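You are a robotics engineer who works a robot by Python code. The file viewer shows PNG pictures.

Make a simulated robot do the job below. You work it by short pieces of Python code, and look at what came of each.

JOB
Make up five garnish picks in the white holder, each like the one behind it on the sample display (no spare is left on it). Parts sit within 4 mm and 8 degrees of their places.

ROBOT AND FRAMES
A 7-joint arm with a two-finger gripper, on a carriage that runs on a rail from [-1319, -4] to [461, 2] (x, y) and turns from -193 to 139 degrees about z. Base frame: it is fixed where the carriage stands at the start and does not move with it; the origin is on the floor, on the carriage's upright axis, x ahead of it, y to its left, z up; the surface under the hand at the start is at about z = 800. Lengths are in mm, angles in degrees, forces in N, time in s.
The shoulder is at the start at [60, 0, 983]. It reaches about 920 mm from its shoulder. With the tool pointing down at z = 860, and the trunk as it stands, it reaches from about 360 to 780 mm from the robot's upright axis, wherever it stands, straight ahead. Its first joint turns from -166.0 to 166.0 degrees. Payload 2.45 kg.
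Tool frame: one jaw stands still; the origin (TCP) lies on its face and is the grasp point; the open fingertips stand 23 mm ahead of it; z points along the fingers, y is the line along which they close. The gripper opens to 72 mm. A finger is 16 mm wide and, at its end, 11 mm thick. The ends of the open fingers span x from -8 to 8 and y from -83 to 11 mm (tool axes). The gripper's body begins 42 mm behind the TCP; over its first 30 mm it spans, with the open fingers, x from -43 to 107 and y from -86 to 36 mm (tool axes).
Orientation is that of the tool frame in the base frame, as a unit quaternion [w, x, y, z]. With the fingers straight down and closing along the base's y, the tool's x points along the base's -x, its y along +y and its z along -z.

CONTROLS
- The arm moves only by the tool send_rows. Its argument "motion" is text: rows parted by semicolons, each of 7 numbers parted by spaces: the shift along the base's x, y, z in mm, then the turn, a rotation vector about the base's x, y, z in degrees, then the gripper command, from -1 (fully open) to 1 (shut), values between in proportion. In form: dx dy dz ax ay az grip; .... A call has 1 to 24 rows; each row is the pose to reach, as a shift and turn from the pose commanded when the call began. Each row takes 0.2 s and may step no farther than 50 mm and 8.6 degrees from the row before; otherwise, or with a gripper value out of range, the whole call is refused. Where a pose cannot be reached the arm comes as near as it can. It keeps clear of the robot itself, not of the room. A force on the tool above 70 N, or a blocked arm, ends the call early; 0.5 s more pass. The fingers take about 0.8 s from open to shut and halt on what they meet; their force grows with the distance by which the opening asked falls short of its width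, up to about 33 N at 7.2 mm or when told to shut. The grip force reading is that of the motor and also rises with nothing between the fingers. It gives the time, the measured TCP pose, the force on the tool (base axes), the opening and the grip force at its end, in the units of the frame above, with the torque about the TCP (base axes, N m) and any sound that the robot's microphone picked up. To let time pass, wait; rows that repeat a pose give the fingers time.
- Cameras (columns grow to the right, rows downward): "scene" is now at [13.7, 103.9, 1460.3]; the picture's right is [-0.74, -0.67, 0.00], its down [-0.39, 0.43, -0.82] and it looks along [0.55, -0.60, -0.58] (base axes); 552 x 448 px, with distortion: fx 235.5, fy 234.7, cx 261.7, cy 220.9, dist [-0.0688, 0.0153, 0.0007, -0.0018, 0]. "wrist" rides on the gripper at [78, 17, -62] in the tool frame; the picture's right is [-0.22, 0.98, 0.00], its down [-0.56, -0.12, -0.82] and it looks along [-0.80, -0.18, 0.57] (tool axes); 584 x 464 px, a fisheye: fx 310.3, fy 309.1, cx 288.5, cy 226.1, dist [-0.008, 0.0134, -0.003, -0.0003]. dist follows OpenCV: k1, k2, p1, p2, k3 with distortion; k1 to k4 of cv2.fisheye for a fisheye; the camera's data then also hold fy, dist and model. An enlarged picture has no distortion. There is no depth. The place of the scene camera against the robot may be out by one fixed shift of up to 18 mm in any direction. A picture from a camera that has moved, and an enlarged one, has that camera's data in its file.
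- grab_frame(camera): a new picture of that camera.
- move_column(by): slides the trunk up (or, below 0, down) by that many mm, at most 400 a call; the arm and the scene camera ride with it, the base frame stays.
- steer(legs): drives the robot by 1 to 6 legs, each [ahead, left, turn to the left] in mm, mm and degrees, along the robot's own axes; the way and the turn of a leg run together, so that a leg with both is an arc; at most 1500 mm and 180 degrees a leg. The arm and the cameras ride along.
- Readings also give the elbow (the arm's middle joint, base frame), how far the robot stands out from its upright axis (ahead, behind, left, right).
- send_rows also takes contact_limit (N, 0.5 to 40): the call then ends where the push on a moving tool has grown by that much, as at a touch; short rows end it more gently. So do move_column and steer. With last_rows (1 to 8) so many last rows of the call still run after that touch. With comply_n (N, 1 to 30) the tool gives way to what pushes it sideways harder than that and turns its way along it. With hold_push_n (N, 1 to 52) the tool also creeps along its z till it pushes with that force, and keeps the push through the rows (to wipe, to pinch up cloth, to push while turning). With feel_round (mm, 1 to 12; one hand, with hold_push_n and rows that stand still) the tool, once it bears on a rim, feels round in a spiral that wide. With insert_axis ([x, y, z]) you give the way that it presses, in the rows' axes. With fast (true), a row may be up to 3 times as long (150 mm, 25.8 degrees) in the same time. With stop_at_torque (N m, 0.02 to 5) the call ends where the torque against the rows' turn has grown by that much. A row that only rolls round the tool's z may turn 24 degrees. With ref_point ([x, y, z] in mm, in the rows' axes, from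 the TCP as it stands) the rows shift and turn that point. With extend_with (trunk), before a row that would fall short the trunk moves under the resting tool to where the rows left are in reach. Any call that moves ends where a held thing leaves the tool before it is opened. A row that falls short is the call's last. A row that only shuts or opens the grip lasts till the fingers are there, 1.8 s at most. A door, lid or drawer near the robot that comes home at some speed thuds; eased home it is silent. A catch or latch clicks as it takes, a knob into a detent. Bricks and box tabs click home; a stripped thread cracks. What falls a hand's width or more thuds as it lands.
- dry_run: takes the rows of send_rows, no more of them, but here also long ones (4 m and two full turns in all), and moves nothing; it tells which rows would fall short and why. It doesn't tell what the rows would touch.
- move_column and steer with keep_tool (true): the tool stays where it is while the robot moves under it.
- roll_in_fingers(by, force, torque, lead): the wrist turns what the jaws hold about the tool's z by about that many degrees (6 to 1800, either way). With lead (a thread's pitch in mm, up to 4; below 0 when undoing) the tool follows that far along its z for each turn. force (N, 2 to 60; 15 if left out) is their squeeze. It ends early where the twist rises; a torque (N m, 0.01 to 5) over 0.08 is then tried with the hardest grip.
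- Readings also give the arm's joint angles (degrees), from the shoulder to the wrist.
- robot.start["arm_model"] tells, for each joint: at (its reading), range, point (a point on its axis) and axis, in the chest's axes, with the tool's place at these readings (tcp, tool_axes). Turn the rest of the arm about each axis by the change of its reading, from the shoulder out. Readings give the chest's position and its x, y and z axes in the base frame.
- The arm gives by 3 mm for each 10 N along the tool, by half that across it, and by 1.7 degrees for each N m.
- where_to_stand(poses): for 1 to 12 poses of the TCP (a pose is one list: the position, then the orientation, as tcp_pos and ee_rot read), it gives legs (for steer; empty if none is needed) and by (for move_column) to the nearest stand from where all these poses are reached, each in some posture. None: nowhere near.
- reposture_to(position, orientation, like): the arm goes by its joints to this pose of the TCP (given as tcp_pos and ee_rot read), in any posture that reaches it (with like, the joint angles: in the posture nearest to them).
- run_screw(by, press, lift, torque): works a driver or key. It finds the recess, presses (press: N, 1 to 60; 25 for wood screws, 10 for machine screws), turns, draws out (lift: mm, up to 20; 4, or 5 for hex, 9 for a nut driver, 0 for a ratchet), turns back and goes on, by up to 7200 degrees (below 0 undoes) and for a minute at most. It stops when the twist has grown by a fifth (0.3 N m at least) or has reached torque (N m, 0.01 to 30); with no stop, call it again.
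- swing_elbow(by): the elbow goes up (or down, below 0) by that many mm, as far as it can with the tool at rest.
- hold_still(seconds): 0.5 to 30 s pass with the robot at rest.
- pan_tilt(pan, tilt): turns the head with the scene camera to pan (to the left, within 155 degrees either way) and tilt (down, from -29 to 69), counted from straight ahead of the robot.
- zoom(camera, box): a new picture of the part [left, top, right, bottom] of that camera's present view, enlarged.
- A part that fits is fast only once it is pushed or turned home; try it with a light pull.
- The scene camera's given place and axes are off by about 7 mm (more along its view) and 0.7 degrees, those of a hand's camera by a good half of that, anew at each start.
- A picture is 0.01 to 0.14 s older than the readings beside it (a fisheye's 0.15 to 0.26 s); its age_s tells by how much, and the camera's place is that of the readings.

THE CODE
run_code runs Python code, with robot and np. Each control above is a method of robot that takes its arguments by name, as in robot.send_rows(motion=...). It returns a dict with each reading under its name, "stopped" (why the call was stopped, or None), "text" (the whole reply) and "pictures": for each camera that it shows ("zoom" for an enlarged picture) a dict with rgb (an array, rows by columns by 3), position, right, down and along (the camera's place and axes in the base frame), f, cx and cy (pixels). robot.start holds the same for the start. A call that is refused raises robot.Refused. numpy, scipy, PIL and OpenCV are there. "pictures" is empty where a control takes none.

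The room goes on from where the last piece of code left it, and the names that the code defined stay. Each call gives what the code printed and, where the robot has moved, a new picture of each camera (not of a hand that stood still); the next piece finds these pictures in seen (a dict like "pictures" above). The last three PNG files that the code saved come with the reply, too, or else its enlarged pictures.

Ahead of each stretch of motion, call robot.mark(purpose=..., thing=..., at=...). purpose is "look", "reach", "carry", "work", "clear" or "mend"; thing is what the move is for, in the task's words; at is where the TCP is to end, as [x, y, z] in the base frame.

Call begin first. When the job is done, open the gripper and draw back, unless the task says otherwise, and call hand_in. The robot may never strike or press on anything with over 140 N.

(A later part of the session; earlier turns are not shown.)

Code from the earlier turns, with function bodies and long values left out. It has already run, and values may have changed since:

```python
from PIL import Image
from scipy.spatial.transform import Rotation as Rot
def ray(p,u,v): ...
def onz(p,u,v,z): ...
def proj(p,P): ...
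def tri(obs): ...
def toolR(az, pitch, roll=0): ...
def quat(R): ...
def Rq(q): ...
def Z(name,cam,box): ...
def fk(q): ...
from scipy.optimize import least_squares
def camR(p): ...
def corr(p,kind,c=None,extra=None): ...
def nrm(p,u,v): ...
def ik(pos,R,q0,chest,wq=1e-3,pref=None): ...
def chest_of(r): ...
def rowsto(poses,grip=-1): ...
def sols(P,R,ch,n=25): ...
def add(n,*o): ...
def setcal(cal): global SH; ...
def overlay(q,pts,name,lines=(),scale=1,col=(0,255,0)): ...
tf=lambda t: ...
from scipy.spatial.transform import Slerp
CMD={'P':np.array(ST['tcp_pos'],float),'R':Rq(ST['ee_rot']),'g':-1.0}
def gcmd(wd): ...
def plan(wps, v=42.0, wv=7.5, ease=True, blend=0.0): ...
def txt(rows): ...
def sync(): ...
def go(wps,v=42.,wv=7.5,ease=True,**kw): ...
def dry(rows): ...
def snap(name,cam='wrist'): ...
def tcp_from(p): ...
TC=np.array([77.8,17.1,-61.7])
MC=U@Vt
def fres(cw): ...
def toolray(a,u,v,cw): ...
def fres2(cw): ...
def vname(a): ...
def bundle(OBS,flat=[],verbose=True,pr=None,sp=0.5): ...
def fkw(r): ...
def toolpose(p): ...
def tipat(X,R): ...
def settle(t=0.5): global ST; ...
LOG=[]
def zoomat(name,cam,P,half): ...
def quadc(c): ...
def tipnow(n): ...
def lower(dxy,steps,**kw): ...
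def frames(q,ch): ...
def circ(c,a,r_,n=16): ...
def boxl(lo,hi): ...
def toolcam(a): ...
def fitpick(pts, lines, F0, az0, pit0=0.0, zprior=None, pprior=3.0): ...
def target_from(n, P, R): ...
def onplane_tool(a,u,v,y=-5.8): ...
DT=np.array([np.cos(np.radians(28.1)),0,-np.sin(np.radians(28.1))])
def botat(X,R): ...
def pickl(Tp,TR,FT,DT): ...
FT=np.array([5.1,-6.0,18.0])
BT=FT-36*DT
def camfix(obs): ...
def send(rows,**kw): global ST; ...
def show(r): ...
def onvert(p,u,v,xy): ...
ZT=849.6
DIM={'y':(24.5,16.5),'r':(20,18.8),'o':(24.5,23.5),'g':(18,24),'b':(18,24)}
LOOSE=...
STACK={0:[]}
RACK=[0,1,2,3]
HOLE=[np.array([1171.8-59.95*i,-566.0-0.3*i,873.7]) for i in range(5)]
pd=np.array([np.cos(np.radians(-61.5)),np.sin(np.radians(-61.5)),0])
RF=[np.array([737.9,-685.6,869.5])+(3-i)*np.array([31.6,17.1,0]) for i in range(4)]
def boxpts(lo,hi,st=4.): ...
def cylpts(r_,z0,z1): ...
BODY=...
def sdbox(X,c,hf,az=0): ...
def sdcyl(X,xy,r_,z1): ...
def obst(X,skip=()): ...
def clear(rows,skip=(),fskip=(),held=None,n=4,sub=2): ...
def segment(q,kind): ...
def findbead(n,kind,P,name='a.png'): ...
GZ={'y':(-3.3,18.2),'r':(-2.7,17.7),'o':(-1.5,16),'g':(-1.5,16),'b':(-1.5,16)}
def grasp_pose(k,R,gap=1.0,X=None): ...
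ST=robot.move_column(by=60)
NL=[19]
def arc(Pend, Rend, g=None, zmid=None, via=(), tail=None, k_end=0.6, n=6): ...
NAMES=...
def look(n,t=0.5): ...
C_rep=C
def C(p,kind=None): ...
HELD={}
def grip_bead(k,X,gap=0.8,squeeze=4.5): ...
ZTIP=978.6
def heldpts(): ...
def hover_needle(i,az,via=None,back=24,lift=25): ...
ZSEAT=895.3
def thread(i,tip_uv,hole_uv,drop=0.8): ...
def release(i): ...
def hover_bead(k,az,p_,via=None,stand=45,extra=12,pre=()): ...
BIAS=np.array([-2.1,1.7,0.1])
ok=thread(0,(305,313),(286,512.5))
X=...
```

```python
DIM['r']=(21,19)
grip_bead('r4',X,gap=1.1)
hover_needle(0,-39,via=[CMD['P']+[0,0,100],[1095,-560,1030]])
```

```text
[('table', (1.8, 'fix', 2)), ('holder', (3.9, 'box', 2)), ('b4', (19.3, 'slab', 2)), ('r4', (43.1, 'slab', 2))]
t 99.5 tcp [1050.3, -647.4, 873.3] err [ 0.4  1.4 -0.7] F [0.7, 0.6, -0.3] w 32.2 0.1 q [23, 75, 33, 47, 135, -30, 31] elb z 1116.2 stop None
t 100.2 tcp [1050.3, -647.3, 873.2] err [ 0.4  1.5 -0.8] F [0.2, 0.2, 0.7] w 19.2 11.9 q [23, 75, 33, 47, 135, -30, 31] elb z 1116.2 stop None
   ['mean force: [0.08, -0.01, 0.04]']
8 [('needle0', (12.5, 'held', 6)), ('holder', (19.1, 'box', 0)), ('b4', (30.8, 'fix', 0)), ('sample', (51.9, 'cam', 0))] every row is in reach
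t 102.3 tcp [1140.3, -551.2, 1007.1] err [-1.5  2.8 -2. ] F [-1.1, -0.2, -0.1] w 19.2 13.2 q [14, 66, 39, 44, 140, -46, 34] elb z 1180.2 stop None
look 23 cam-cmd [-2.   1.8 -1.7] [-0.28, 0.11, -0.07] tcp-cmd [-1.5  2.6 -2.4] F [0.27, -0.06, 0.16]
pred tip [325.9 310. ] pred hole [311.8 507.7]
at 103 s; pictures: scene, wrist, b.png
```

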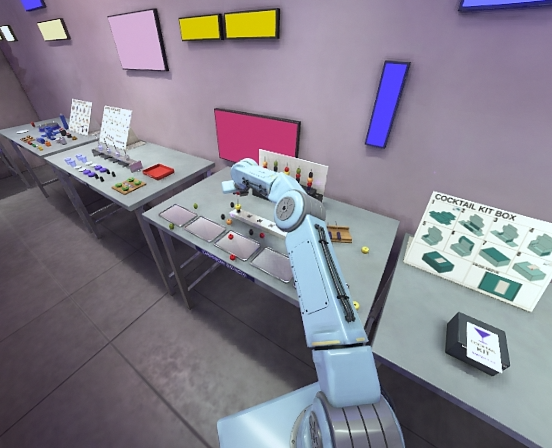

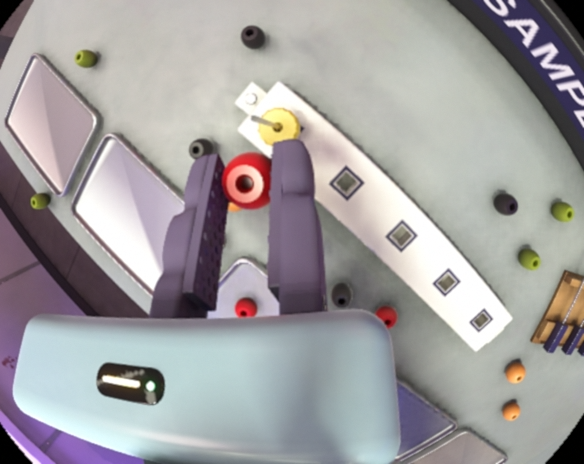

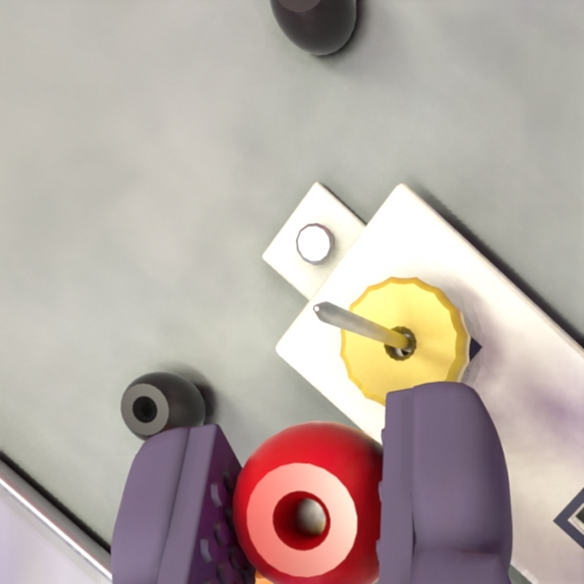

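```python
ok=thread(0,(316,308.5),(301.5,521))
if ok:
    pre=release(0)
    for az in(-30,-35,-40):
        R=toolR(az,45);print(az,clear([(grasp_pose('o1',R),R,gcmd(34))],fskip=('o1',),sub=1))
    X,wd=hover_bead('o1',-33,45,pre=pre,extra=9.5,via=[CMD['P']+[-70,45,40],CMD['P']+[-50,85,20]])
```

```text
tip [1173.  -565.3  978.6] off [1.2 0.7] bead in hand [ -3.7 -11.1  16.8] vs [-2.7 -9.6 17.7]
[('holder', (40.7, 'fix', 2)), ('b1', (63.2, 'mov', 2)), ('o1', (64.7, 'mov', 2)), ('table', (64.9, 'fix', 2))]
t 107.6 tcp [1160.1, -569.1, 935.4] err [-1.1  1.6 -1.7] F [-0.1, 0.1, 0.1] w 19.2 12.5 q [11, 78, 47, 30, 134, -48, 30] elb z 1098.0 stop None
bead bottom 910.8 seat 911.8
t 108.2 tcp [1160.1, -569.1, 935.9] err [-1.1  1.6 -1.2] F [0.0, 0.1, -0.4] w 31.2 0.1 q [11, 78, 47, 30, 134, -48, 30] elb z 1099.7 stop None
   ['mean force: [0.05, 0.38, -0.01]']
-30 [('table', (2.2, 'fix', 0)), ('trays', (2.8, 'mov', 0)), ('needle0', (8.5, 'cam', 0)), ('r1', (19.3, 'box', 0))]
-35 [('table', (2.2, 'fix', 0)), ('trays', (3.5, 'mov', 0)), ('needle0', (7.6, 'cam', 0)), ('r1', (16.1, 'box', 0))]
-40 [('table', (2.2, 'mov', 0)), ('trays', (4.3, 'mov', 0)), ('needle0', (9.7, 'cam', 0)), ('r1', (14.8, 'box', 0))]
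7 [('needle0', (8.7, 'fix', 0)), ('o1', (22.3, 'fix', 6)), ('trays', (23.9, 'mov', 6)), ('r1', (33.2, 'box', 6))] every row is in reach
t 110.2 tcp [1125.9, -483.9, 903.8] err [-2.   2.8 -1.6] F [0.6, -0.3, -0.1] w 34.3 0.2 q [10, 61, 22, 72, 107, -13, 63] elb z 1209.5 stop None
look 24 cam-cmd [-2.6  1.4 -1. ] [-0.13, 0.03, -0.04] tcp-cmd [-2.1  2.7 -1.4] F [-0.53, -0.51, -0.09]
bead [1171.8 -495.4  861.4] off [ 2.4 -0.2] width 24.9
at 111 s; pictures: scene, wrist, a.png
```

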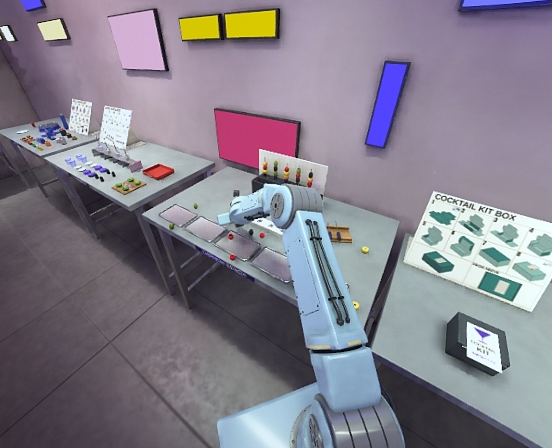

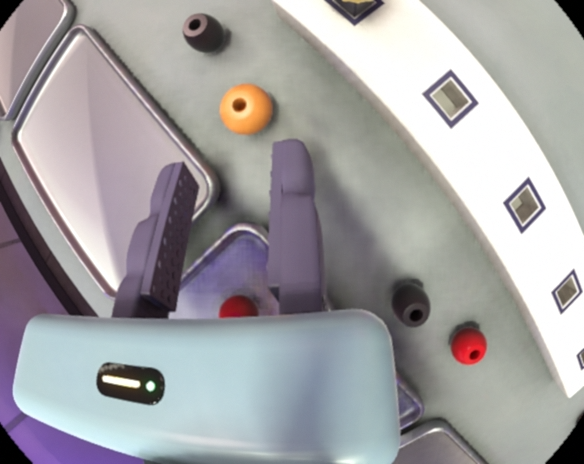

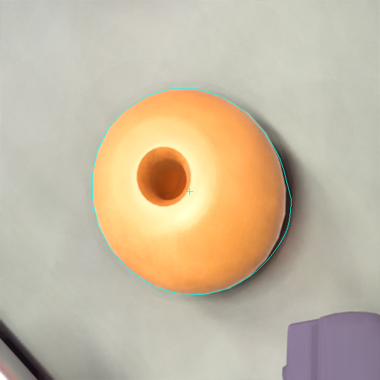

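```python
DIM['o']=(24.5,23.5)
grip_bead('o1',X+[0,0,0.6],gap=0.6)
hover_needle(0,-38,via=[CMD['P']+[-5,5,110],[1125,-505,1035]])
```

```text
[('table', (2.7, 'fix', 3)), ('trays', (4.8, 'mov', 3)), ('needle0', (7.6, 'cam', 3)), ('holder', (18.6, 'fix', 3))]
t 112.0 tcp [1157.0, -501.4, 874.6] err [-1.3  0.9  0.4] F [0.9, 0.3, -0.5] w 34.3 0.0 q [11, 70, 30, 60, 113, -20, 52] elb z 1147.0 stop None
t 112.5 tcp [1156.5, -500.6, 874.3] err [-1.8  1.7  0.1] F [-0.3, 0.3, 0.3] w 23.2 11.4 q [11, 70, 30, 59, 113, -20, 52] elb z 1147.0 stop None
   ['mean force: [0.01, 0.08, 0.07]']
7 [('needle0', (11.4, 'held', 5)), ('holder', (19.7, 'fix', 0)), ('trays', (22.0, 'mov', 0)), ('b1', (23.5, 'mov', 0))] every row is in reach
t 114.3 tcp [1139.4, -554.0, 1008.3] err [-0.4  1.8 -0.3] F [-0.6, -0.9, -0.6] w 23.2 12.4 q [17, 66, 44, 49, 130, -40, 39] elb z 1182.5 stop None
look 25 cam-cmd [-1.8  0.5 -0.7] [0.13, 0.2, -0.01] tcp-cmd [-0.5  2.1 -0.2] F [0.43, 0.03, -0.09]
pred tip [317.4 325.6] pred hole [283.1 509.2]
at 115 s; pictures: scene, wrist, b.png
```

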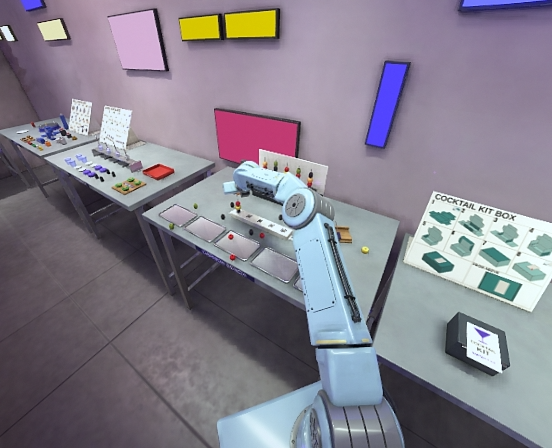

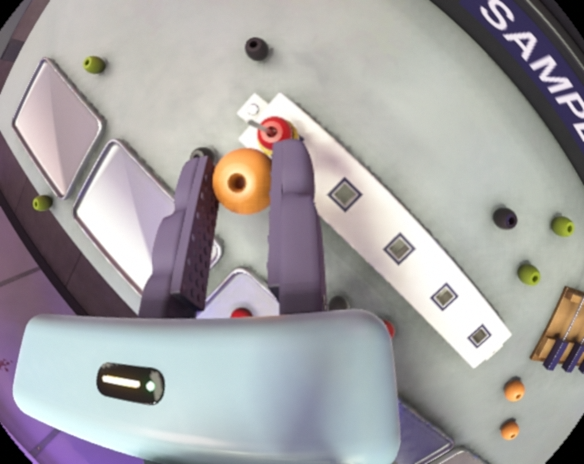

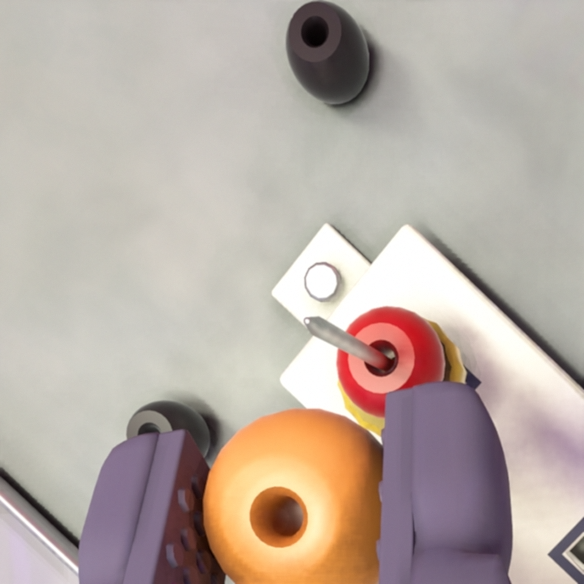

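```python
ok=thread(0,(307,320.5),(278.5,517))
BODY['cam']=TC+boxpts((-13.5,-13.5,-27),(13.5,13.5,0),4)@MC.T
BODY['post']=np.concatenate([circ(np.array([30,7,-85.])+t*np.array([55,12,12.]),np.array([1,0.2,0.2])/1.04,9,8) for t in np.linspace(0,1,10)])
PP=12.
def pick_pose(i,gap=1.6,b=11.5):
    R=toolR(-61.5,90+PP);lft=np.array([-pd[1],pd[0],0]);s_,c_=np.sin(np.radians(PP)),np.cos(np.radians(PP))
    P=RF[i]+pd*(8*c_+23*s_-b)-lft*(6+gap);P[2]=864.6+8*s_+23*c_;return P,R
for i in range(4):
    P,R=pick_pose(i);print(i,P,clear([(P,R,gcmd(22))],fskip=('p%d'%i,'rack'),sub=1,skip=tuple('p%d'%j for j in range(i))))
if ok:
    pre=release(0)
    P,R=pick_pose(0);P=P-BIAS*[1,1,0]+[0,0,0.4]
    keep=dict(CMD);CMD['P'],CMD['R'],CMD['g']=pre[-1]
    rows=pre+plan(arc(P+[0,0,25],R,gcmd(22),via=[CMD['P']+[-90,30,45],[860,-560,990]])+[(P,R,None,0.3)],v=44,wv=8);CMD.update(keep)
    print(len(rows),clear(rows,fskip=('stack0','p0','rack')),dry(rows))
    snap('s26','scene');Z('s26c','scene',[215,175,265,216])
```

```text
tip [1173.3 -565.5  978.6] off [1.5 0.5] bead in hand [ -2.  -12.3  15.5] vs [ -1.5 -11.6  16. ]
[('holder', (59.9, 'fix', 2)), ('b1', (75.5, 'mov', 2)), ('table', (84.1, 'fix', 2)), ('b2', (92.0, 'mov', 2))]
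t 118.9 tcp [1158.2, -569.6, 954.8] err [-1.8  1.6 -0.8] F [0.4, -0.7, 0.1] w 23.2 12.7 q [14, 75, 46, 38, 130, -41, 33] elb z 1124.2 stop None
bead bottom 930.7 seat 930.8
0 [ 826.5 -638.9  888.8] [('sample', (5.8, 'cam', 0)), ('p1', (11.3, 'fix', 0)), ('table', (15.0, 'fix', 0)), ('p2', (45.3, 'fix', 0))]
1 [ 794.9 -656.   888.8] [('p2', (11.3, 'fix', 0)), ('table', (15.0, 'fix', 0)), ('sample', (37.4, 'cam', 0)), ('p3', (45.3, 'fix', 0))]
2 [ 763.3 -673.1  888.8] [('p3', (11.3, 'fix', 0)), ('table', (15.0, 'fix', 0)), ('p2', (55.2, 'slab', 0)), ('rack', (57.1, 'slab', 0))]
3 [ 731.7 -690.2  888.8] [('table', (15.0, 'fix', 0)), ('p3', (55.2, 'slab', 0)), ('rack', (57.1, 'slab', 0)), ('sample', (80.1, 'wrist', 0))]
t 119.5 tcp [1158.2, -569.7, 954.9] err [-1.8  1.5 -0.7] F [-0.2, 0.0, 0.6] w 34.4 0.0 q [14, 75, 46, 37, 130, -41, 33] elb z 1124.2 stop None
   ['mean force: [0.09, 0.16, -0.01]']
15 [('sample', (3.7, 'cam', 14)), ('needle0', (9.8, 'fix', 0)), ('p1', (12.4, 'fix', 14)), ('table', (15.4, 'fix', 14))] every row is in reach
at 119 s; pictures: scene, wrist, 235_zoom.png
```

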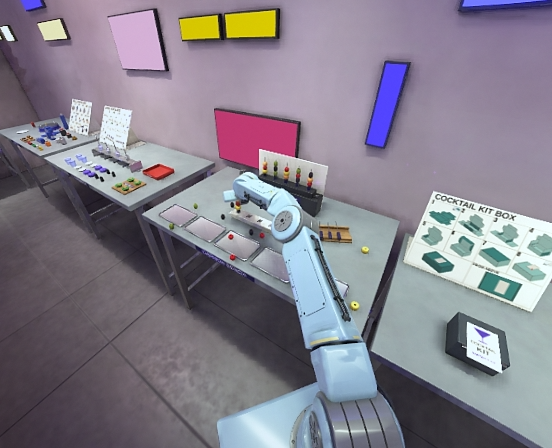

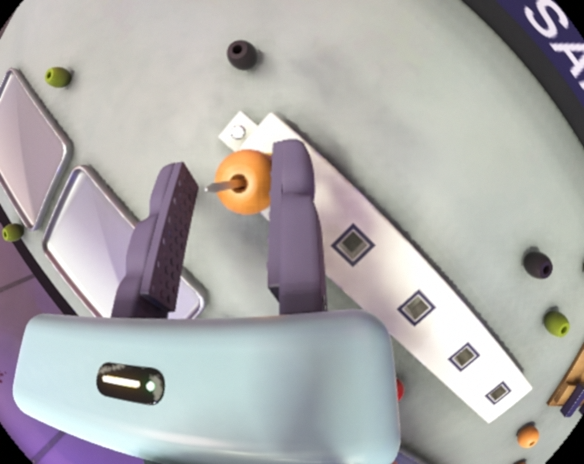

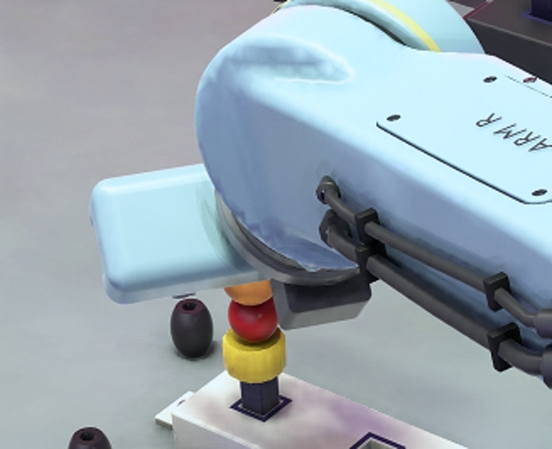

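```python
cb=onz(C('s12a'),353,151.5,ZT);print(cb,onvert(C('s12a'),370,33,cb),onz(C('s2r'),131,64,ZT),onz(C('w3'),444,175,ZT),onz(C('w12'),453,209,ZT))
P_,R_=pick_pose(0);X=P_+R_.apply(BODY['cam']);i=np.argmin(np.hypot(np.maximum(cb[0]-X[:,0],0),np.maximum(X[:,1]-cb[1],0)));print(X[i],X[:,2].min(),X[:,2].max())
```

```text
[ 874.2 -756.7  849.6] [ 876.1 -756.   938.8] [ 874.4 -756.6  849.6] [ 876.6 -755.2  849.6] [ 879.  -756.   849.6]
[ 870.9 -751.7  930.8] 919.9429046002336 956.624088188648
at 119 s; pictures: none, as the robot has not moved
```

```python
def grab_pick(j,pre,via,b=11.5):
    P,R=pick_pose(j,b=b);P=P-BIAS*[1,1,0]+[0,0,0.3]
    keep=dict(CMD);CMD['P'],CMD['R'],CMD['g']=pre[-1]
    rows=list(pre)+plan(arc(P+[0,0,25]-3*pd,R,gcmd(22),via=via)+[(P,R,None,0.28)],v=44,wv=8);CMD.update(keep)
    cl=clear(rows,fskip=tuple('stack%d'%i for i in STACK)+('p%d'%j,'rack'));t=dry(rows);print(len(rows),cl,t)
    assert cl[0][1][0]>3 and t.startswith('every')
    robot.mark(purpose='reach',thing='next pick on the rack',at=P.tolist())
    send(rows+[(P,R,gcmd(22))]);assert not ST['stopped'] and np.linalg.norm(ST['force'])<6
    send([(P,R,1.)]);RACK.remove(j);NL[0]+=1;n=NL[0];look(n)
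    q=Z('w%da'%n,'wrist',[130,10,330,210])
    Image.fromarray(np.clip(q['rgb']*1.4,0,255).astype(np.uint8)).resize((876,876),Image.BICUBIC).save('a.png')
NL[0]=26
grab_pick(0,pre,[pre[-1][0]+[-90,30,45],[850,-560,990]],b=12.5)
```

```text
15 [('sample', (4.2, 'cam', 14)), ('needle0', (9.8, 'fix', 0)), ('p1', (12.4, 'fix', 14)), ('table', (15.3, 'fix', 14))] every row is in reach
t 123.0 tcp [827.0, -638.7, 889.0] err [-1.2  1.  -0.1] F [0.6, -0.1, 0.4] w 21.7 0.1 q [39, 85, 77, 34, 150, -123, 60] elb z 1069.5 stop None
t 123.8 tcp [827.1, -638.6, 888.9] err [-1.1  1.1 -0.2] F [0.1, 0.2, -0.6] w 10.9 32.7 q [39, 85, 77, 34, 150, -123, 60] elb z 1069.5 stop None
   ['mean force: [0.17, 0.17, 0.43]']
look 27 cam-cmd [-2.2  1.1 -1.6] [-0.01, 0.11, 0.03] tcp-cmd [-1.1  1.1 -0.2] F [0.34, -0.12, 0.23]
at 124 s; pictures: scene, wrist, a.png
```

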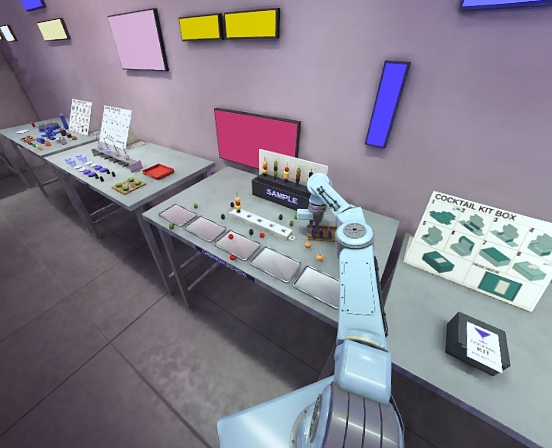

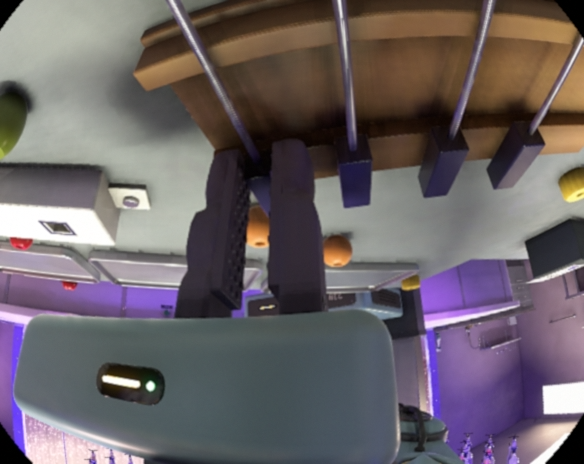

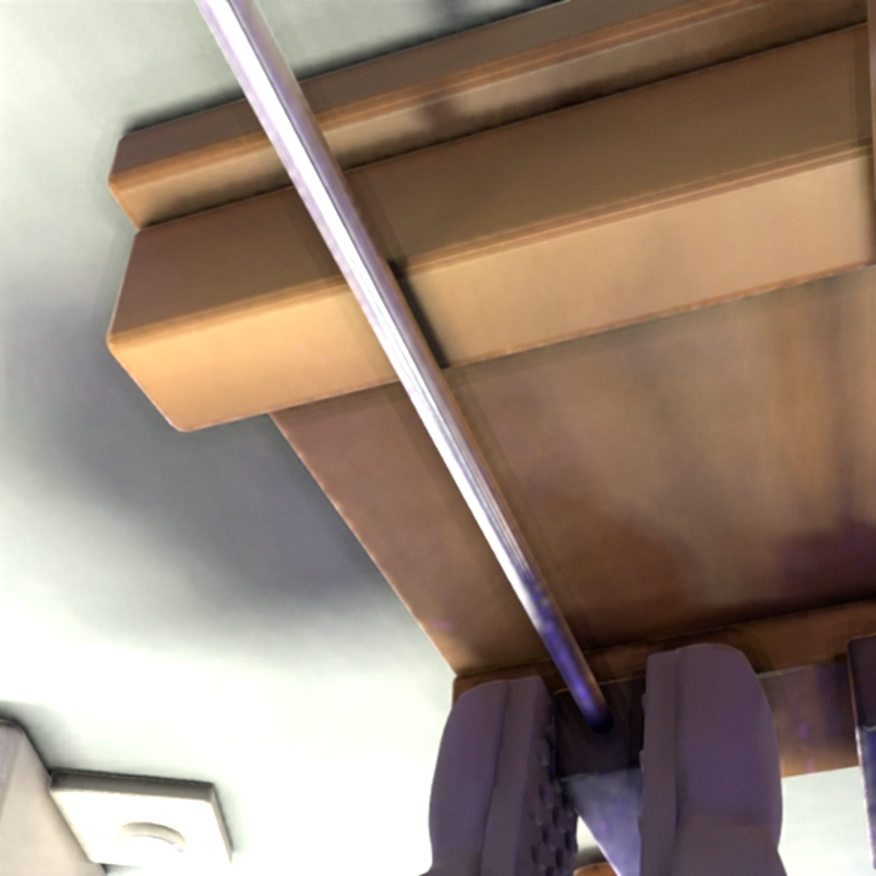

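```python
def inhand(a,base_uv,line_uv,y=-6.0):
    Q0=onplane_tool(a,*base_uv,y=y);Q1=onplane_tool(a,*line_uv,y=y);s_,c_=np.sin(np.radians(PP)),np.cos(np.radians(PP))
    ang=np.degrees(np.arctan2(-(Q1-Q0)[2],(Q1-Q0)[0]));d0=Q0[0]*s_+Q0[2]*c_;d1=Q1[0]*s_+Q1[2]*c_
    print('base',Q0,'angle',round(ang,1),'d',round(d0,2),round(d1,2),'prior d',round(CMD['P'][2]-870.0,2));return Q0,ang
for y in(-5.8,-6.0,-6.3,-6.6):Q0,ang=inhand('w27a',(400,480),(150,0),y)
print([onz(C('w27'),u,v,870.2) for u,v in[(353,149),(452,137),(532,132)]],RF[1:])
```

```text
base [ 5.4 -5.8 16.6] angle 11.4 d 17.39 18.01 prior d 19.06
base [ 4.9 -6.  17.2] angle 11.4 d 17.87 18.5 prior d 19.06
base [ 4.1 -6.3 18.1] angle 11.4 d 18.6 19.23 prior d 19.06
base [ 3.3 -6.6 19.1] angle 11.4 d 19.33 19.97 prior d 19.06
[array([ 801.4, -649.9,  870.2]), array([ 769.4, -668.2,  870.2]), array([ 737.1, -685.9,  870.2])] [array([ 801.1, -651.4,  869.5]), array([ 769.5, -668.5,  869.5]), array([ 737.9, -685.6,  869.5])]
at 124 s; pictures: none, as the robot has not moved
```

```python
def pickpts(): return np.concatenate([circ(FT+s_*DT,DT,8.4 if s_<=0 else 1.5,8) for s_ in(-36,-18,0,20,40,60,84)])
def hover_socket(i,F_,ang,via):
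    global FT,DT,BT,RI
    FT=np.array(F_,float);DT=np.array([np.cos(np.radians(ang)),0,-np.sin(np.radians(ang))]);BT=FT-36*DT
    RI=toolR(-89.7,ang);Pe=botat(HOLE[i]+[0,0,3.5],RI)-BIAS;Pin=botat(HOLE[i]+[0,0,-14.5],RI)-BIAS
    print('seated',clear([(Pin+BIAS,RI,1.)],sub=1,n=6))
    P0=CMD['P'].copy();rows=[(P0+[0,0,8]-1*pd,CMD['R'],1.),(P0+[0,0,26]-8*pd,CMD['R'],1.)]
    keep=dict(CMD);CMD['P']=rows[-1][0];rows+=plan(arc(Pe+[0,2,22],RI,via=via)+[(Pe,RI,None,0.28)],v=44,wv=8);CMD.update(keep)
    cl=clear(rows[1:],held=pickpts(),fskip=('rack',));t=dry(rows+[(Pin,RI,1.)]);print(len(rows),cl,t)
    assert cl[0][1][0]>2 and t.startswith('every')
    robot.mark(purpose='carry',thing='pick, into socket %d of the white holder'%(i+1),at=Pin.tolist())
    send(rows);NL[0]+=1;n=NL[0];look(n)
    q=Z('w%da'%n,'wrist',[290,110,530,310] if i<4 else [150,110,390,310]);c=C('w%da'%n)
    print({j:proj(c,HOLE[j])[0].round(1).tolist() for j in range(5)})
    zoomat('s%da'%n,'scene',HOLE[i]+[0,0,45],20)
hover_socket(1,(4.4,-6.1,18.1),11.7,[CMD['P']+[-5,50,110],[1020,-500,1010],[1100,-530,980]])
```

```text
seated [('holder', (8.3, 'fix', 0)), ('r1', (8.3, 'link', 0)), ('trays', (8.9, 'box', 0)), ('table', (11.4, 'box', 0)), ('b3', (22.3, 'slab', 0)), ('b1', (24.1, 'slab', 0))]
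19 [('holder', (3.3, 'held', 17)), ('sample', (6.9, 'cam', 0)), ('p1', (12.7, 'fix', 0)), ('table', (25.6, 'held', 0))] every row is in reach
t 128.5 tcp [1106.6, -547.2, 912.1] err [-1.2  2.2 -0.4] F [0.4, 1.1, 0.1] w 10.9 33.2 q [9, 83, 50, 51, 70, -96, 143] elb z 1066.8 stop None
look 28 cam-cmd [-1.7  2.4 -1.6] [-0.13, -0.06, 0.02] tcp-cmd [-1.4  2.  -0.4] F [-0.52, -0.15, -0.3]
{0: [-223.2, 332.4], 1: [-12.1, 303.0], 2: [232.1, 268.9], 3: [517.7, 229.1], 4: [856.4, 181.9]}
at 129 s; pictures: scene, wrist, 250_zoom.png, 251_zoom.png
```

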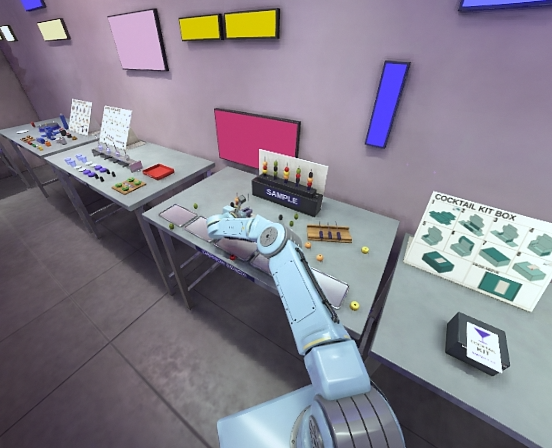

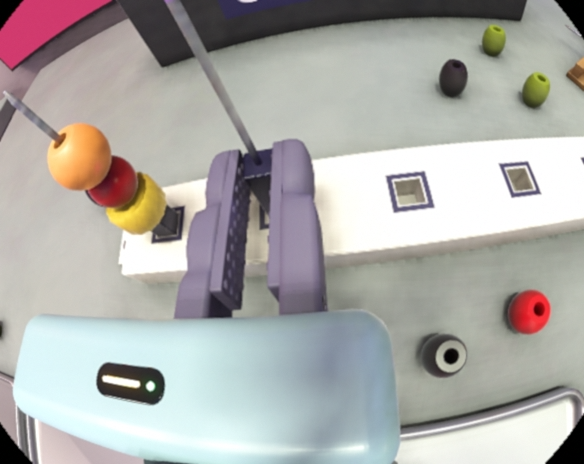

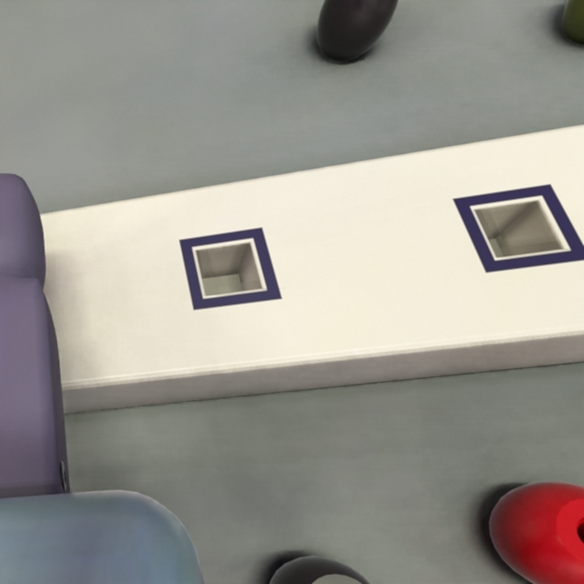

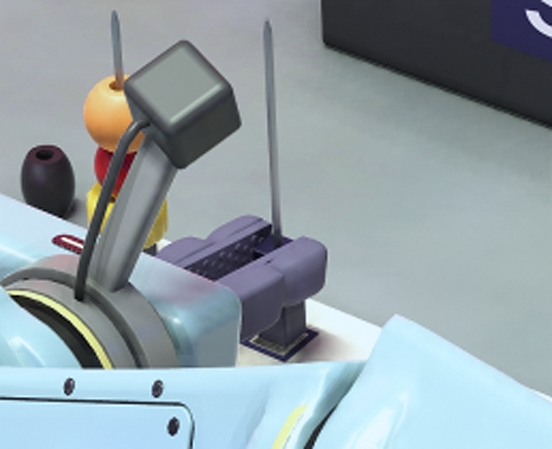

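```python
def sockfix(a,obs):
    # obs: (hole index, (u,v), (sx,sy)) outer corners of the painted frame; solves the true place of the tool against the command
    c=C(a)
    def f(x):
        q=dict(c);q['position']=c['position']+x[:3];out=[]
        for j,uv,s_ in obs: out+=list((onz(q,*uv,873.7)-HOLE[j])[:2]-np.array(s_)*x[3])
        return np.r_[np.array(out)/0.15,x[2]/1.0,(x[3]-9.8)/0.3]
    s=least_squares(f,np.r_[0,0,0,9.8]);print('true-minus-assumed',s.x.round(2).tolist(),'rms',round(np.sqrt(np.mean(s.fun[:-2]**2))*.15,2));return s.x[:3]
dfx=sockfix('w28a',[(2,(179.5,240),(1,-1)),(2,(262,228),(-1,-1)),(2,(282,298.5),(-1,1)),(2,(194,309.5),(1,1)),(3,(453.5,198.5),(1,-1)),(3,(550.5,184),(-1,-1)),(3,(486,272),(1,1))])
Tp=CMD['P']+BIAS+dfx;TR=CMD['R'];print('bottom',(Tp+TR.apply(BT)-HOLE[1]).round(2).tolist())
fr=lambda j:[HOLE[j]+[9.8*a,9.8*b,0] for a,b in[(1,1),(1,-1),(-1,-1),(-1,1),(1,1)]]
overlay(C('s28a'),[Tp+TR.apply(FT+84*DT),Tp+TR.apply(FT+30*DT)],'a.png',lines=pickl(Tp,TR,FT,DT)[1:]+[fr(1)],scale=2)
im=Image.open('a.png').crop((380,0,780,800));im.save('a.png')
```

```text
true-minus-assumed [-1.26, -0.72, -2.13, 9.54] rms 0.06
bottom [-1.26, -0.72, 1.37]
at 129 s; pictures: a.png
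```

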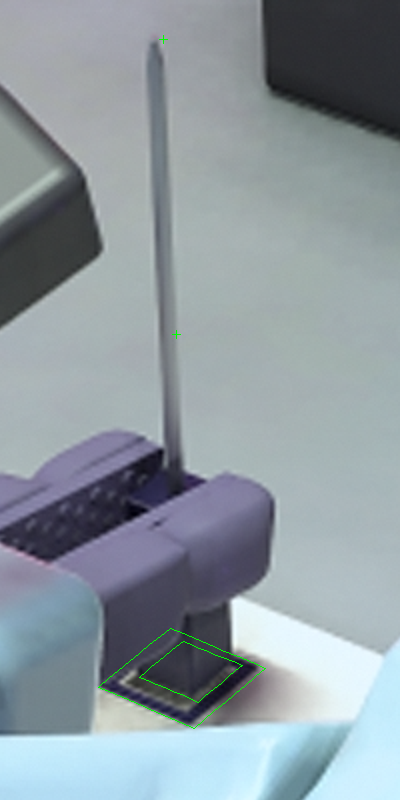

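```python
def insert(dxy,gap):
    z0=CMD['P'][2]-gap
    lower(dxy,[0.3,0.9,1,1,1,1.5,2,2.5,2.5,2,1.3,1,1,1],contact_limit=4.0)
    dep=z0-CMD['P'][2];print('depth',round(dep,1),'F',ST['force'],ST['ft_torque']);return dep
dep=insert((0.55,0.3),2.5)
snap('s29','scene');Z('s29a','scene',[222,185,262,217])
```

```text
t 132.1 tcp [1107.3, -548.2, 894.1] err [-1.   0.9  0.6] F [0.4, 0.1, 3.5] w 10.9 33.0 q [8, 85, 49, 49, 70, -95, 143] elb z 1051.8 stop None
depth 16.5 F [0.4, 0.1, 3.5] [0.0, 0.02, -0.01]
at 132 s; pictures: scene, wrist, 255_zoom.png
```

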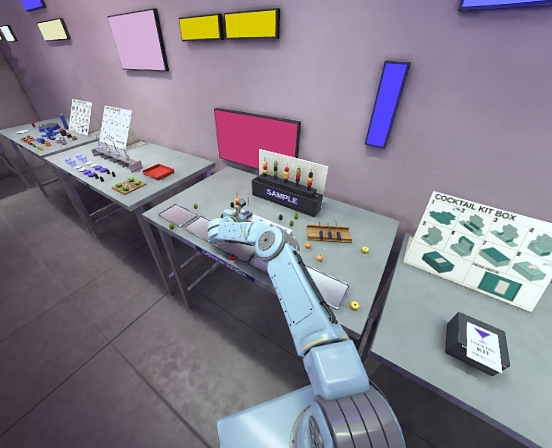

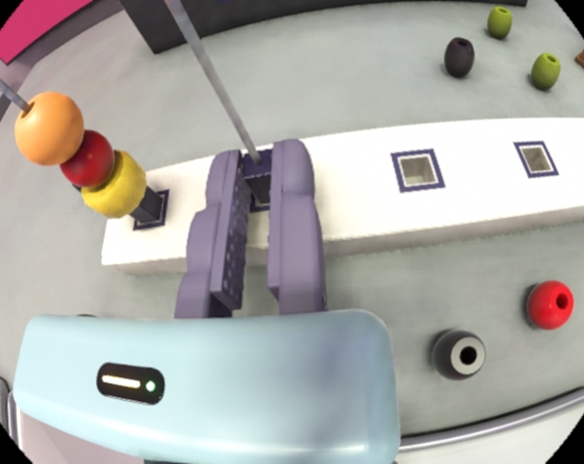

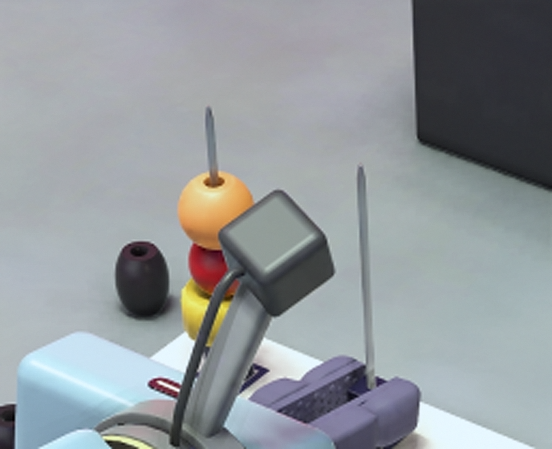

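```python
print(onvert(C('s29a'),208.5,106,HOLE[0]),onvert(C('s29a'),361,164,HOLE[1]))
def release_pick(i):
    R=CMD['R'];P0=CMD['P'].copy()+[0,0,0.8];g=gcmd(25)
    robot.mark(purpose='clear',thing='pick in socket %d'%(i+1),at=(P0+[-3,40,25]).tolist())
    send([(P0,R,g)]);STACK[i]=[]
    return [(P0+[-1.8,3,3],R,g),(P0+[-3,18,12],R,g),(P0+[-8,36,30],R,g)]
pre=release_pick(1)
X,wd=hover_bead('g3',-52,47,pre=pre,extra=12,via=[pre[-1][0]+[-50,40,70],[900,-560,965]])
```

```text
[1172.4 -565.5  978.3] [1112.4 -565.9  977.8]
t 132.9 tcp [1106.1, -548.0, 892.3] err [-2.2  1.1 -2. ] F [0.9, 0.5, 0.8] w 25.0 0.1 q [8, 85, 49, 49, 70, -95, 143] elb z 1050.6 stop None
13 [('needle1', (1.8, 'fix', 0)), ('holder', (9.5, 'fix', 0)), ('r1', (9.6, 'link', 0)), ('trays', (10.0, 'box', 0))] every row is in reach
Traceback (most recent call last):
  File "code66", line 8, in <module>
    X,wd=hover_bead('g3',-52,47,pre=pre,extra=12,via=[pre[-1][0]+[-50,40,70],[900,-560,965]])
         ~~~~~~~~~~^^^^^^^^^^^^^^^^^^^^^^^^^^^^^^^^^^^^^^^^^^^^^^^^^^^^^^^^^^^^^^^^^^^^^^^^^^
  File "code55", line 30, in hover_bead
    assert cl[0][1][0]>3 and t.startswith('every')
           ^^^^^^^^^^^^^^^^^^^^^^^^^^^^^^^^^^^^^^^
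AssertionError
at 133 s; pictures: scene, wrist
```

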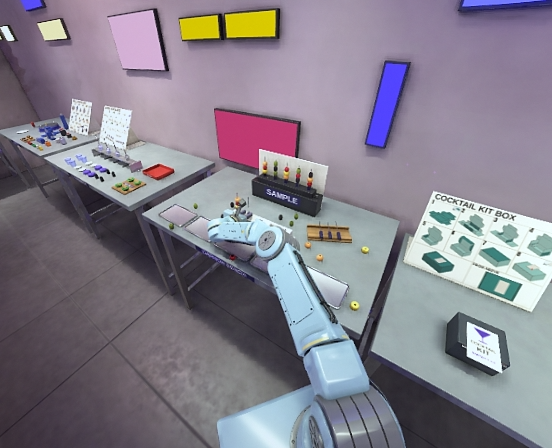

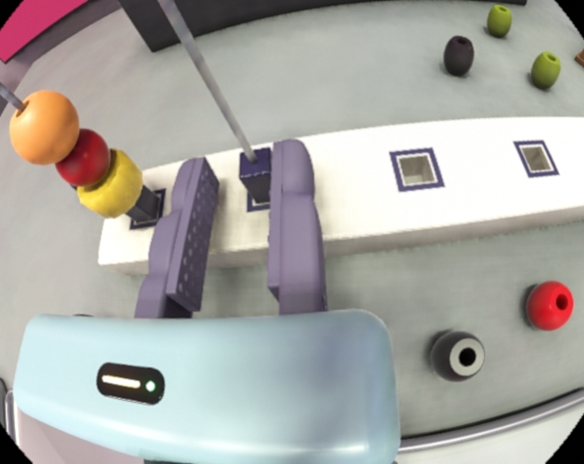

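```python
def hover_bead(k,az,p_,via=None,stand=45,extra=12,pre=()):
    R=toolR(az,p_);Pg=grasp_pose(k,R)-BIAS;Ph=Pg-R.apply([0,-2,stand])
    keep=dict(CMD)
    CMD['P'],CMD['R'],CMD['g']=pre[-1]
    if via is None: via=[CMD['P']-CMD['R'].apply([0,0,60]),Ph+[0,0,40]-R.apply([0,0,25])]
    rows=plan(arc(Ph,R,gcmd(DIM[k[0]][0]+extra),via=via),v=44,wv=8);cl=clear(rows);CMD.update(keep);rows=list(pre)+rows
    t=dry(rows);print(len(rows),cl,t)
    assert cl[0][1][0]>3 and t.startswith('every')
    robot.mark(purpose='reach',thing=NAMES[k[0]],at=Pg.tolist())
    send(rows);NL[0]+=1;look(NL[0])
    return findbead(NL[0],k[0],LOOSE[k])
NL[0]=29
X,wd=hover_bead('g3',-52,47,pre=pre,extra=12,via=[pre[-1][0]+[-50,40,70],[900,-560,965]])
```

```text
13 [('holder', (14.6, 'mov', 9)), ('g3', (23.1, 'fix', 9)), ('r1', (30.8, 'box', 0)), ('needle1', (31.1, 'mov', 0))] every row is in reach
t 135.9 tcp [901.7, -616.7, 907.7] err [-1.1  1.4  0.6] F [-0.3, -0.8, 0.0] w 29.8 0.1 q [53, 72, 65, 88, 79, -47, 81] elb z 1154.3 stop None
look 30 cam-cmd [-2.   1.6 -0.3] [0.07, -0.12, -0.12] tcp-cmd [-1.2  1.7  1. ] F [-0.17, 0.06, 0.23]
bead [ 936.  -639.4  861.6] off [1.  1.5] width 18.2
at 136 s; pictures: scene, wrist, a.png
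```

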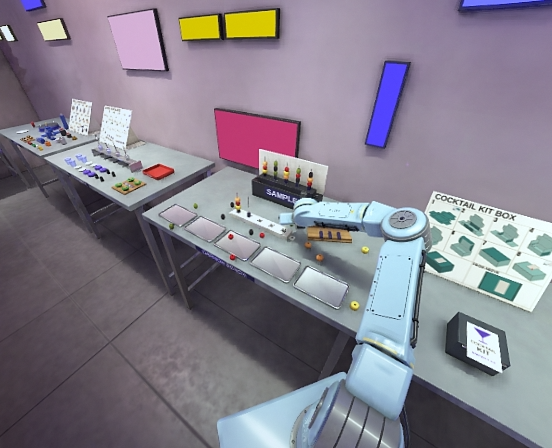

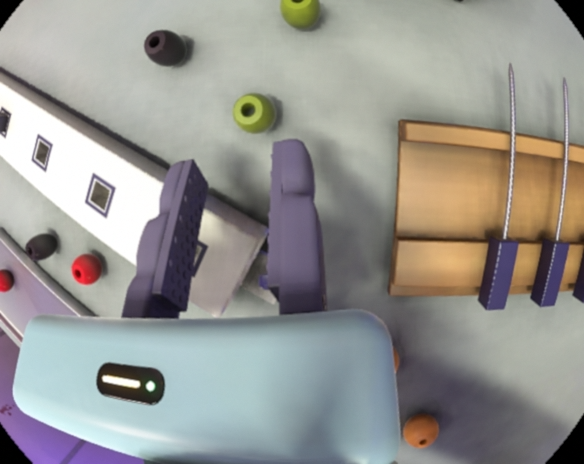

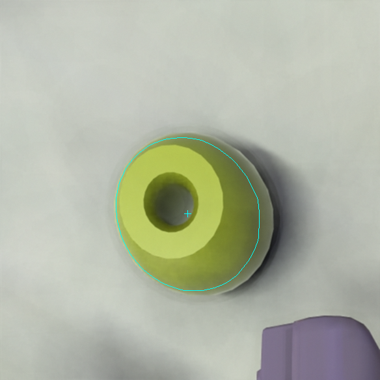

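```python
DIM['g']=(19,24);DIM['b']=(19,24)
def byhole(k,u,v):
    P=LOOSE[k];X=onz(C('w%db'%NL[0]),u*584/380,v*584/380,P[2]+DIM[k[0]][1]/2);X[2]=P[2];print('by hole',X);return X
X=byhole('g3',171,202)
grip_bead('g3',X,gap=1.1)
hover_needle(1,-42,via=[CMD['P']+[0,0,110],[1020,-560,1030]])
```

```text
by hole [ 934.8 -639.6  861.6]
[('holder', (1.9, 'box', 2)), ('table', (2.3, 'fix', 2)), ('b4', (26.0, 'mov', 2)), ('g4', (27.6, 'fix', 2))]
t 137.4 tcp [921.9, -637.7, 873.9] err [-0.6  2.4 -0.3] F [0.4, -0.1, -0.5] w 29.8 0.0 q [50, 76, 63, 80, 79, -45, 77] elb z 1122.0 stop None
t 138.6 tcp [920.2, -640.2, 875.1] err [-2.3 -0.1  0.9] F [-0.5, -1.2, 0.5] w 18.3 16.0 q [50, 76, 63, 80, 79, -45, 77] elb z 1121.1 stop None
   ['mean force: [-0.07, -0.36, -0.13]']
9 [('needle1', (13.1, 'held', 7)), ('holder', (17.6, 'box', 0)), ('g4', (28.4, 'fix', 0)), ('b4', (32.8, 'mov', 0))] every row is in reach
t 140.9 tcp [1080.9, -550.5, 1008.8] err [-1.8  1.7 -0.4] F [-0.3, -0.3, -0.7] w 18.3 15.1 q [32, 70, 70, 66, 102, -56, 62] elb z 1170.1 stop None
look 31 cam-cmd [-1.9  0.3 -0.9] [0.08, 0.03, -0.08] tcp-cmd [-2.   1.8 -0.8] F [-0.15, -0.25, 0.31]
pred tip [332.6 316.9] pred hole [304.3 509.7]
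at 141 s; pictures: scene, wrist, b.png
```

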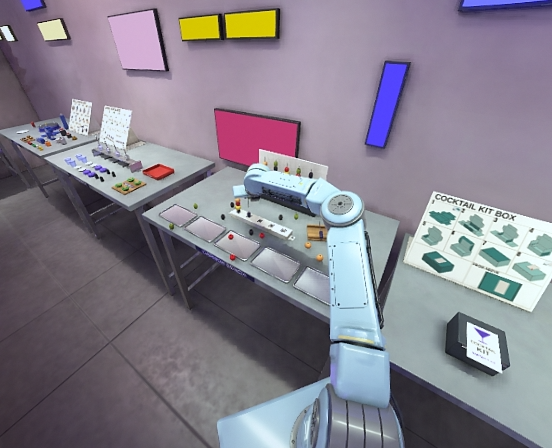

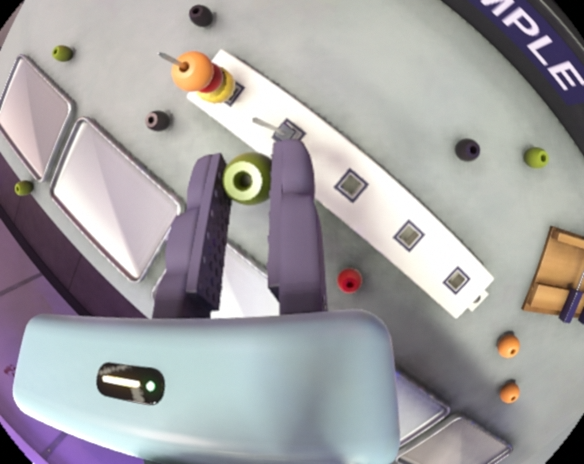

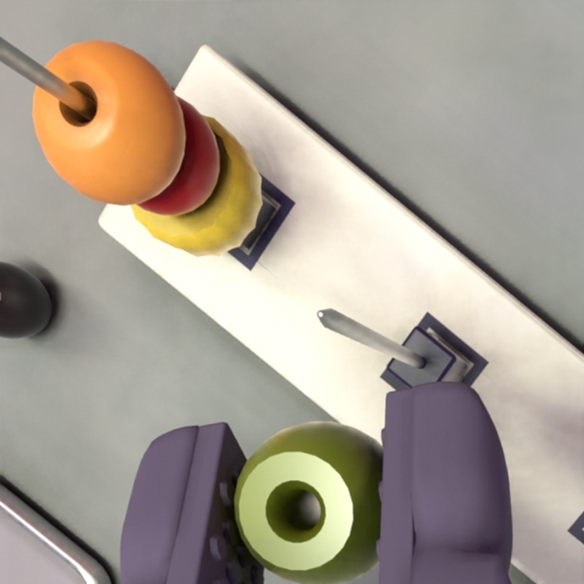

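```python
ok=thread(1,(320,314),(295.5,511.5))
if ok:
    pre=release(1)
    X,wd=hover_bead('b3',-45,47,pre=pre,extra=10,via=[pre[-1][0]+[-35,35,25],LOOSE['b3']+[-35,30,85]])
```

```text
tip [1113.5 -565.5  978.6] off [1.6 0.8] bead in hand [ -1.5 -10.2  16. ] vs [-1.5 -9.2 16. ]
[('holder', (24.6, 'fix', 2)), ('stack0', (25.7, 'mov', 0)), ('needle0', (35.5, 'mov', 0)), ('table', (48.8, 'fix', 2))]
t 146.7 tcp [1098.8, -568.9, 920.2] err [-1.9 -0.3 -0.5] F [0.5, -0.4, 0.9] w 18.3 14.8 q [28, 78, 67, 59, 94, -50, 60] elb z 1111.4 stop None
bead bottom 895.5 seat 895.3
t 147.2 tcp [1098.7, -569.0, 920.2] err [-2.  -0.4 -0.5] F [-1.0, -0.7, 0.0] w 29.1 0.1 q [28, 78, 67, 59, 94, -50, 60] elb z 1111.4 stop None
   ['mean force: [-0.07, -0.09, 0.11]']
7 [('stack1', (6.5, 'fix', 0)), ('needle1', (11.8, 'fix', 0)), ('r3', (18.0, 'fix', 4)), ('b3', (22.9, 'fix', 4))] every row is in reach
t 149.1 tcp [1010.2, -474.2, 907.4] err [-0.7  1.4  0.3] F [-1.1, -0.1, 0.6] w 29.1 0.1 q [39, 68, 63, 97, 75, -55, 100] elb z 1174.9 stop None
look 32 cam-cmd [-2.4  1.9 -0.4] [0.09, -0.1, -0.0] tcp-cmd [-0.6  1.1  0.2] F [-0.08, -0.19, -0.43]
bead [1045.9 -493.6  861.6] off [-0.3  0.1] width 19.2
at 150 s; pictures: scene, wrist, a.png
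```

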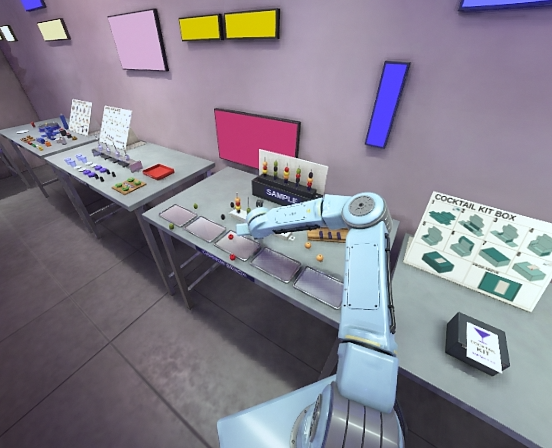

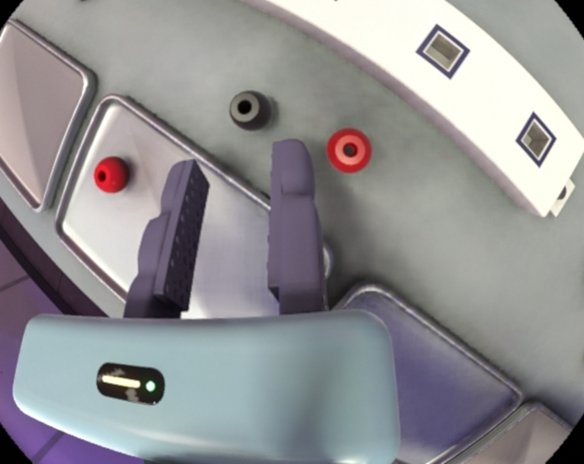

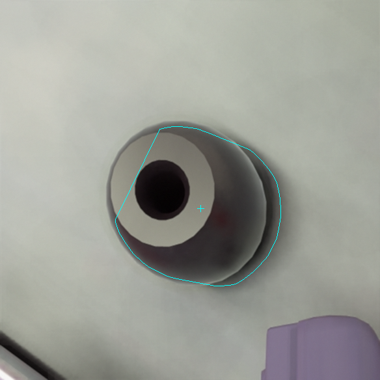

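```python
X=byhole('b3',162,189.5)
grip_bead('b3',X,gap=1.1)
hover_needle(1,-42,via=[CMD['P']+[0,0,110],[1055,-515,1030]])
```

```text
by hole [1047.5 -493.   861.6]
[('table', (2.3, 'fix', 2)), ('trays', (6.6, 'mov', 2)), ('r3', (10.0, 'fix', 2)), ('holder', (23.9, 'fix', 2))]
t 150.5 tcp [1032.9, -494.6, 875.1] err [-2.3  0.6  0.9] F [0.2, 0.4, -0.6] w 29.1 0.0 q [36, 73, 61, 89, 73, -52, 96] elb z 1144.6 stop None
t 151.3 tcp [1032.9, -494.4, 875.1] err [-2.3  0.8  0.9] F [0.3, -1.2, -0.8] w 17.6 12.4 q [36, 73, 61, 89, 73, -52, 96] elb z 1144.6 stop None
   ['mean force: [0.26, -0.07, 0.1]']
7 [('needle1', (13.1, 'held', 5)), ('r3', (19.5, 'fix', 0)), ('trays', (23.8, 'mov', 0)), ('holder', (24.1, 'fix', 0))] every row is in reach
t 153.2 tcp [1080.7, -550.3, 1008.7] err [-2.2  1.6 -0.5] F [-0.4, -0.2, -0.2] w 17.3 12.6 q [32, 69, 69, 66, 102, -55, 61] elb z 1172.1 stop None
look 33 cam-cmd [-2.8  1.5 -1.7] [0.09, -0.06, 0.03] tcp-cmd [-2.3  1.4 -0.9] F [-0.28, 0.12, -0.21]
pred tip [335.1 316.4] pred hole [307.4 509.2]
at 154 s; pictures: scene, wrist, b.png
```

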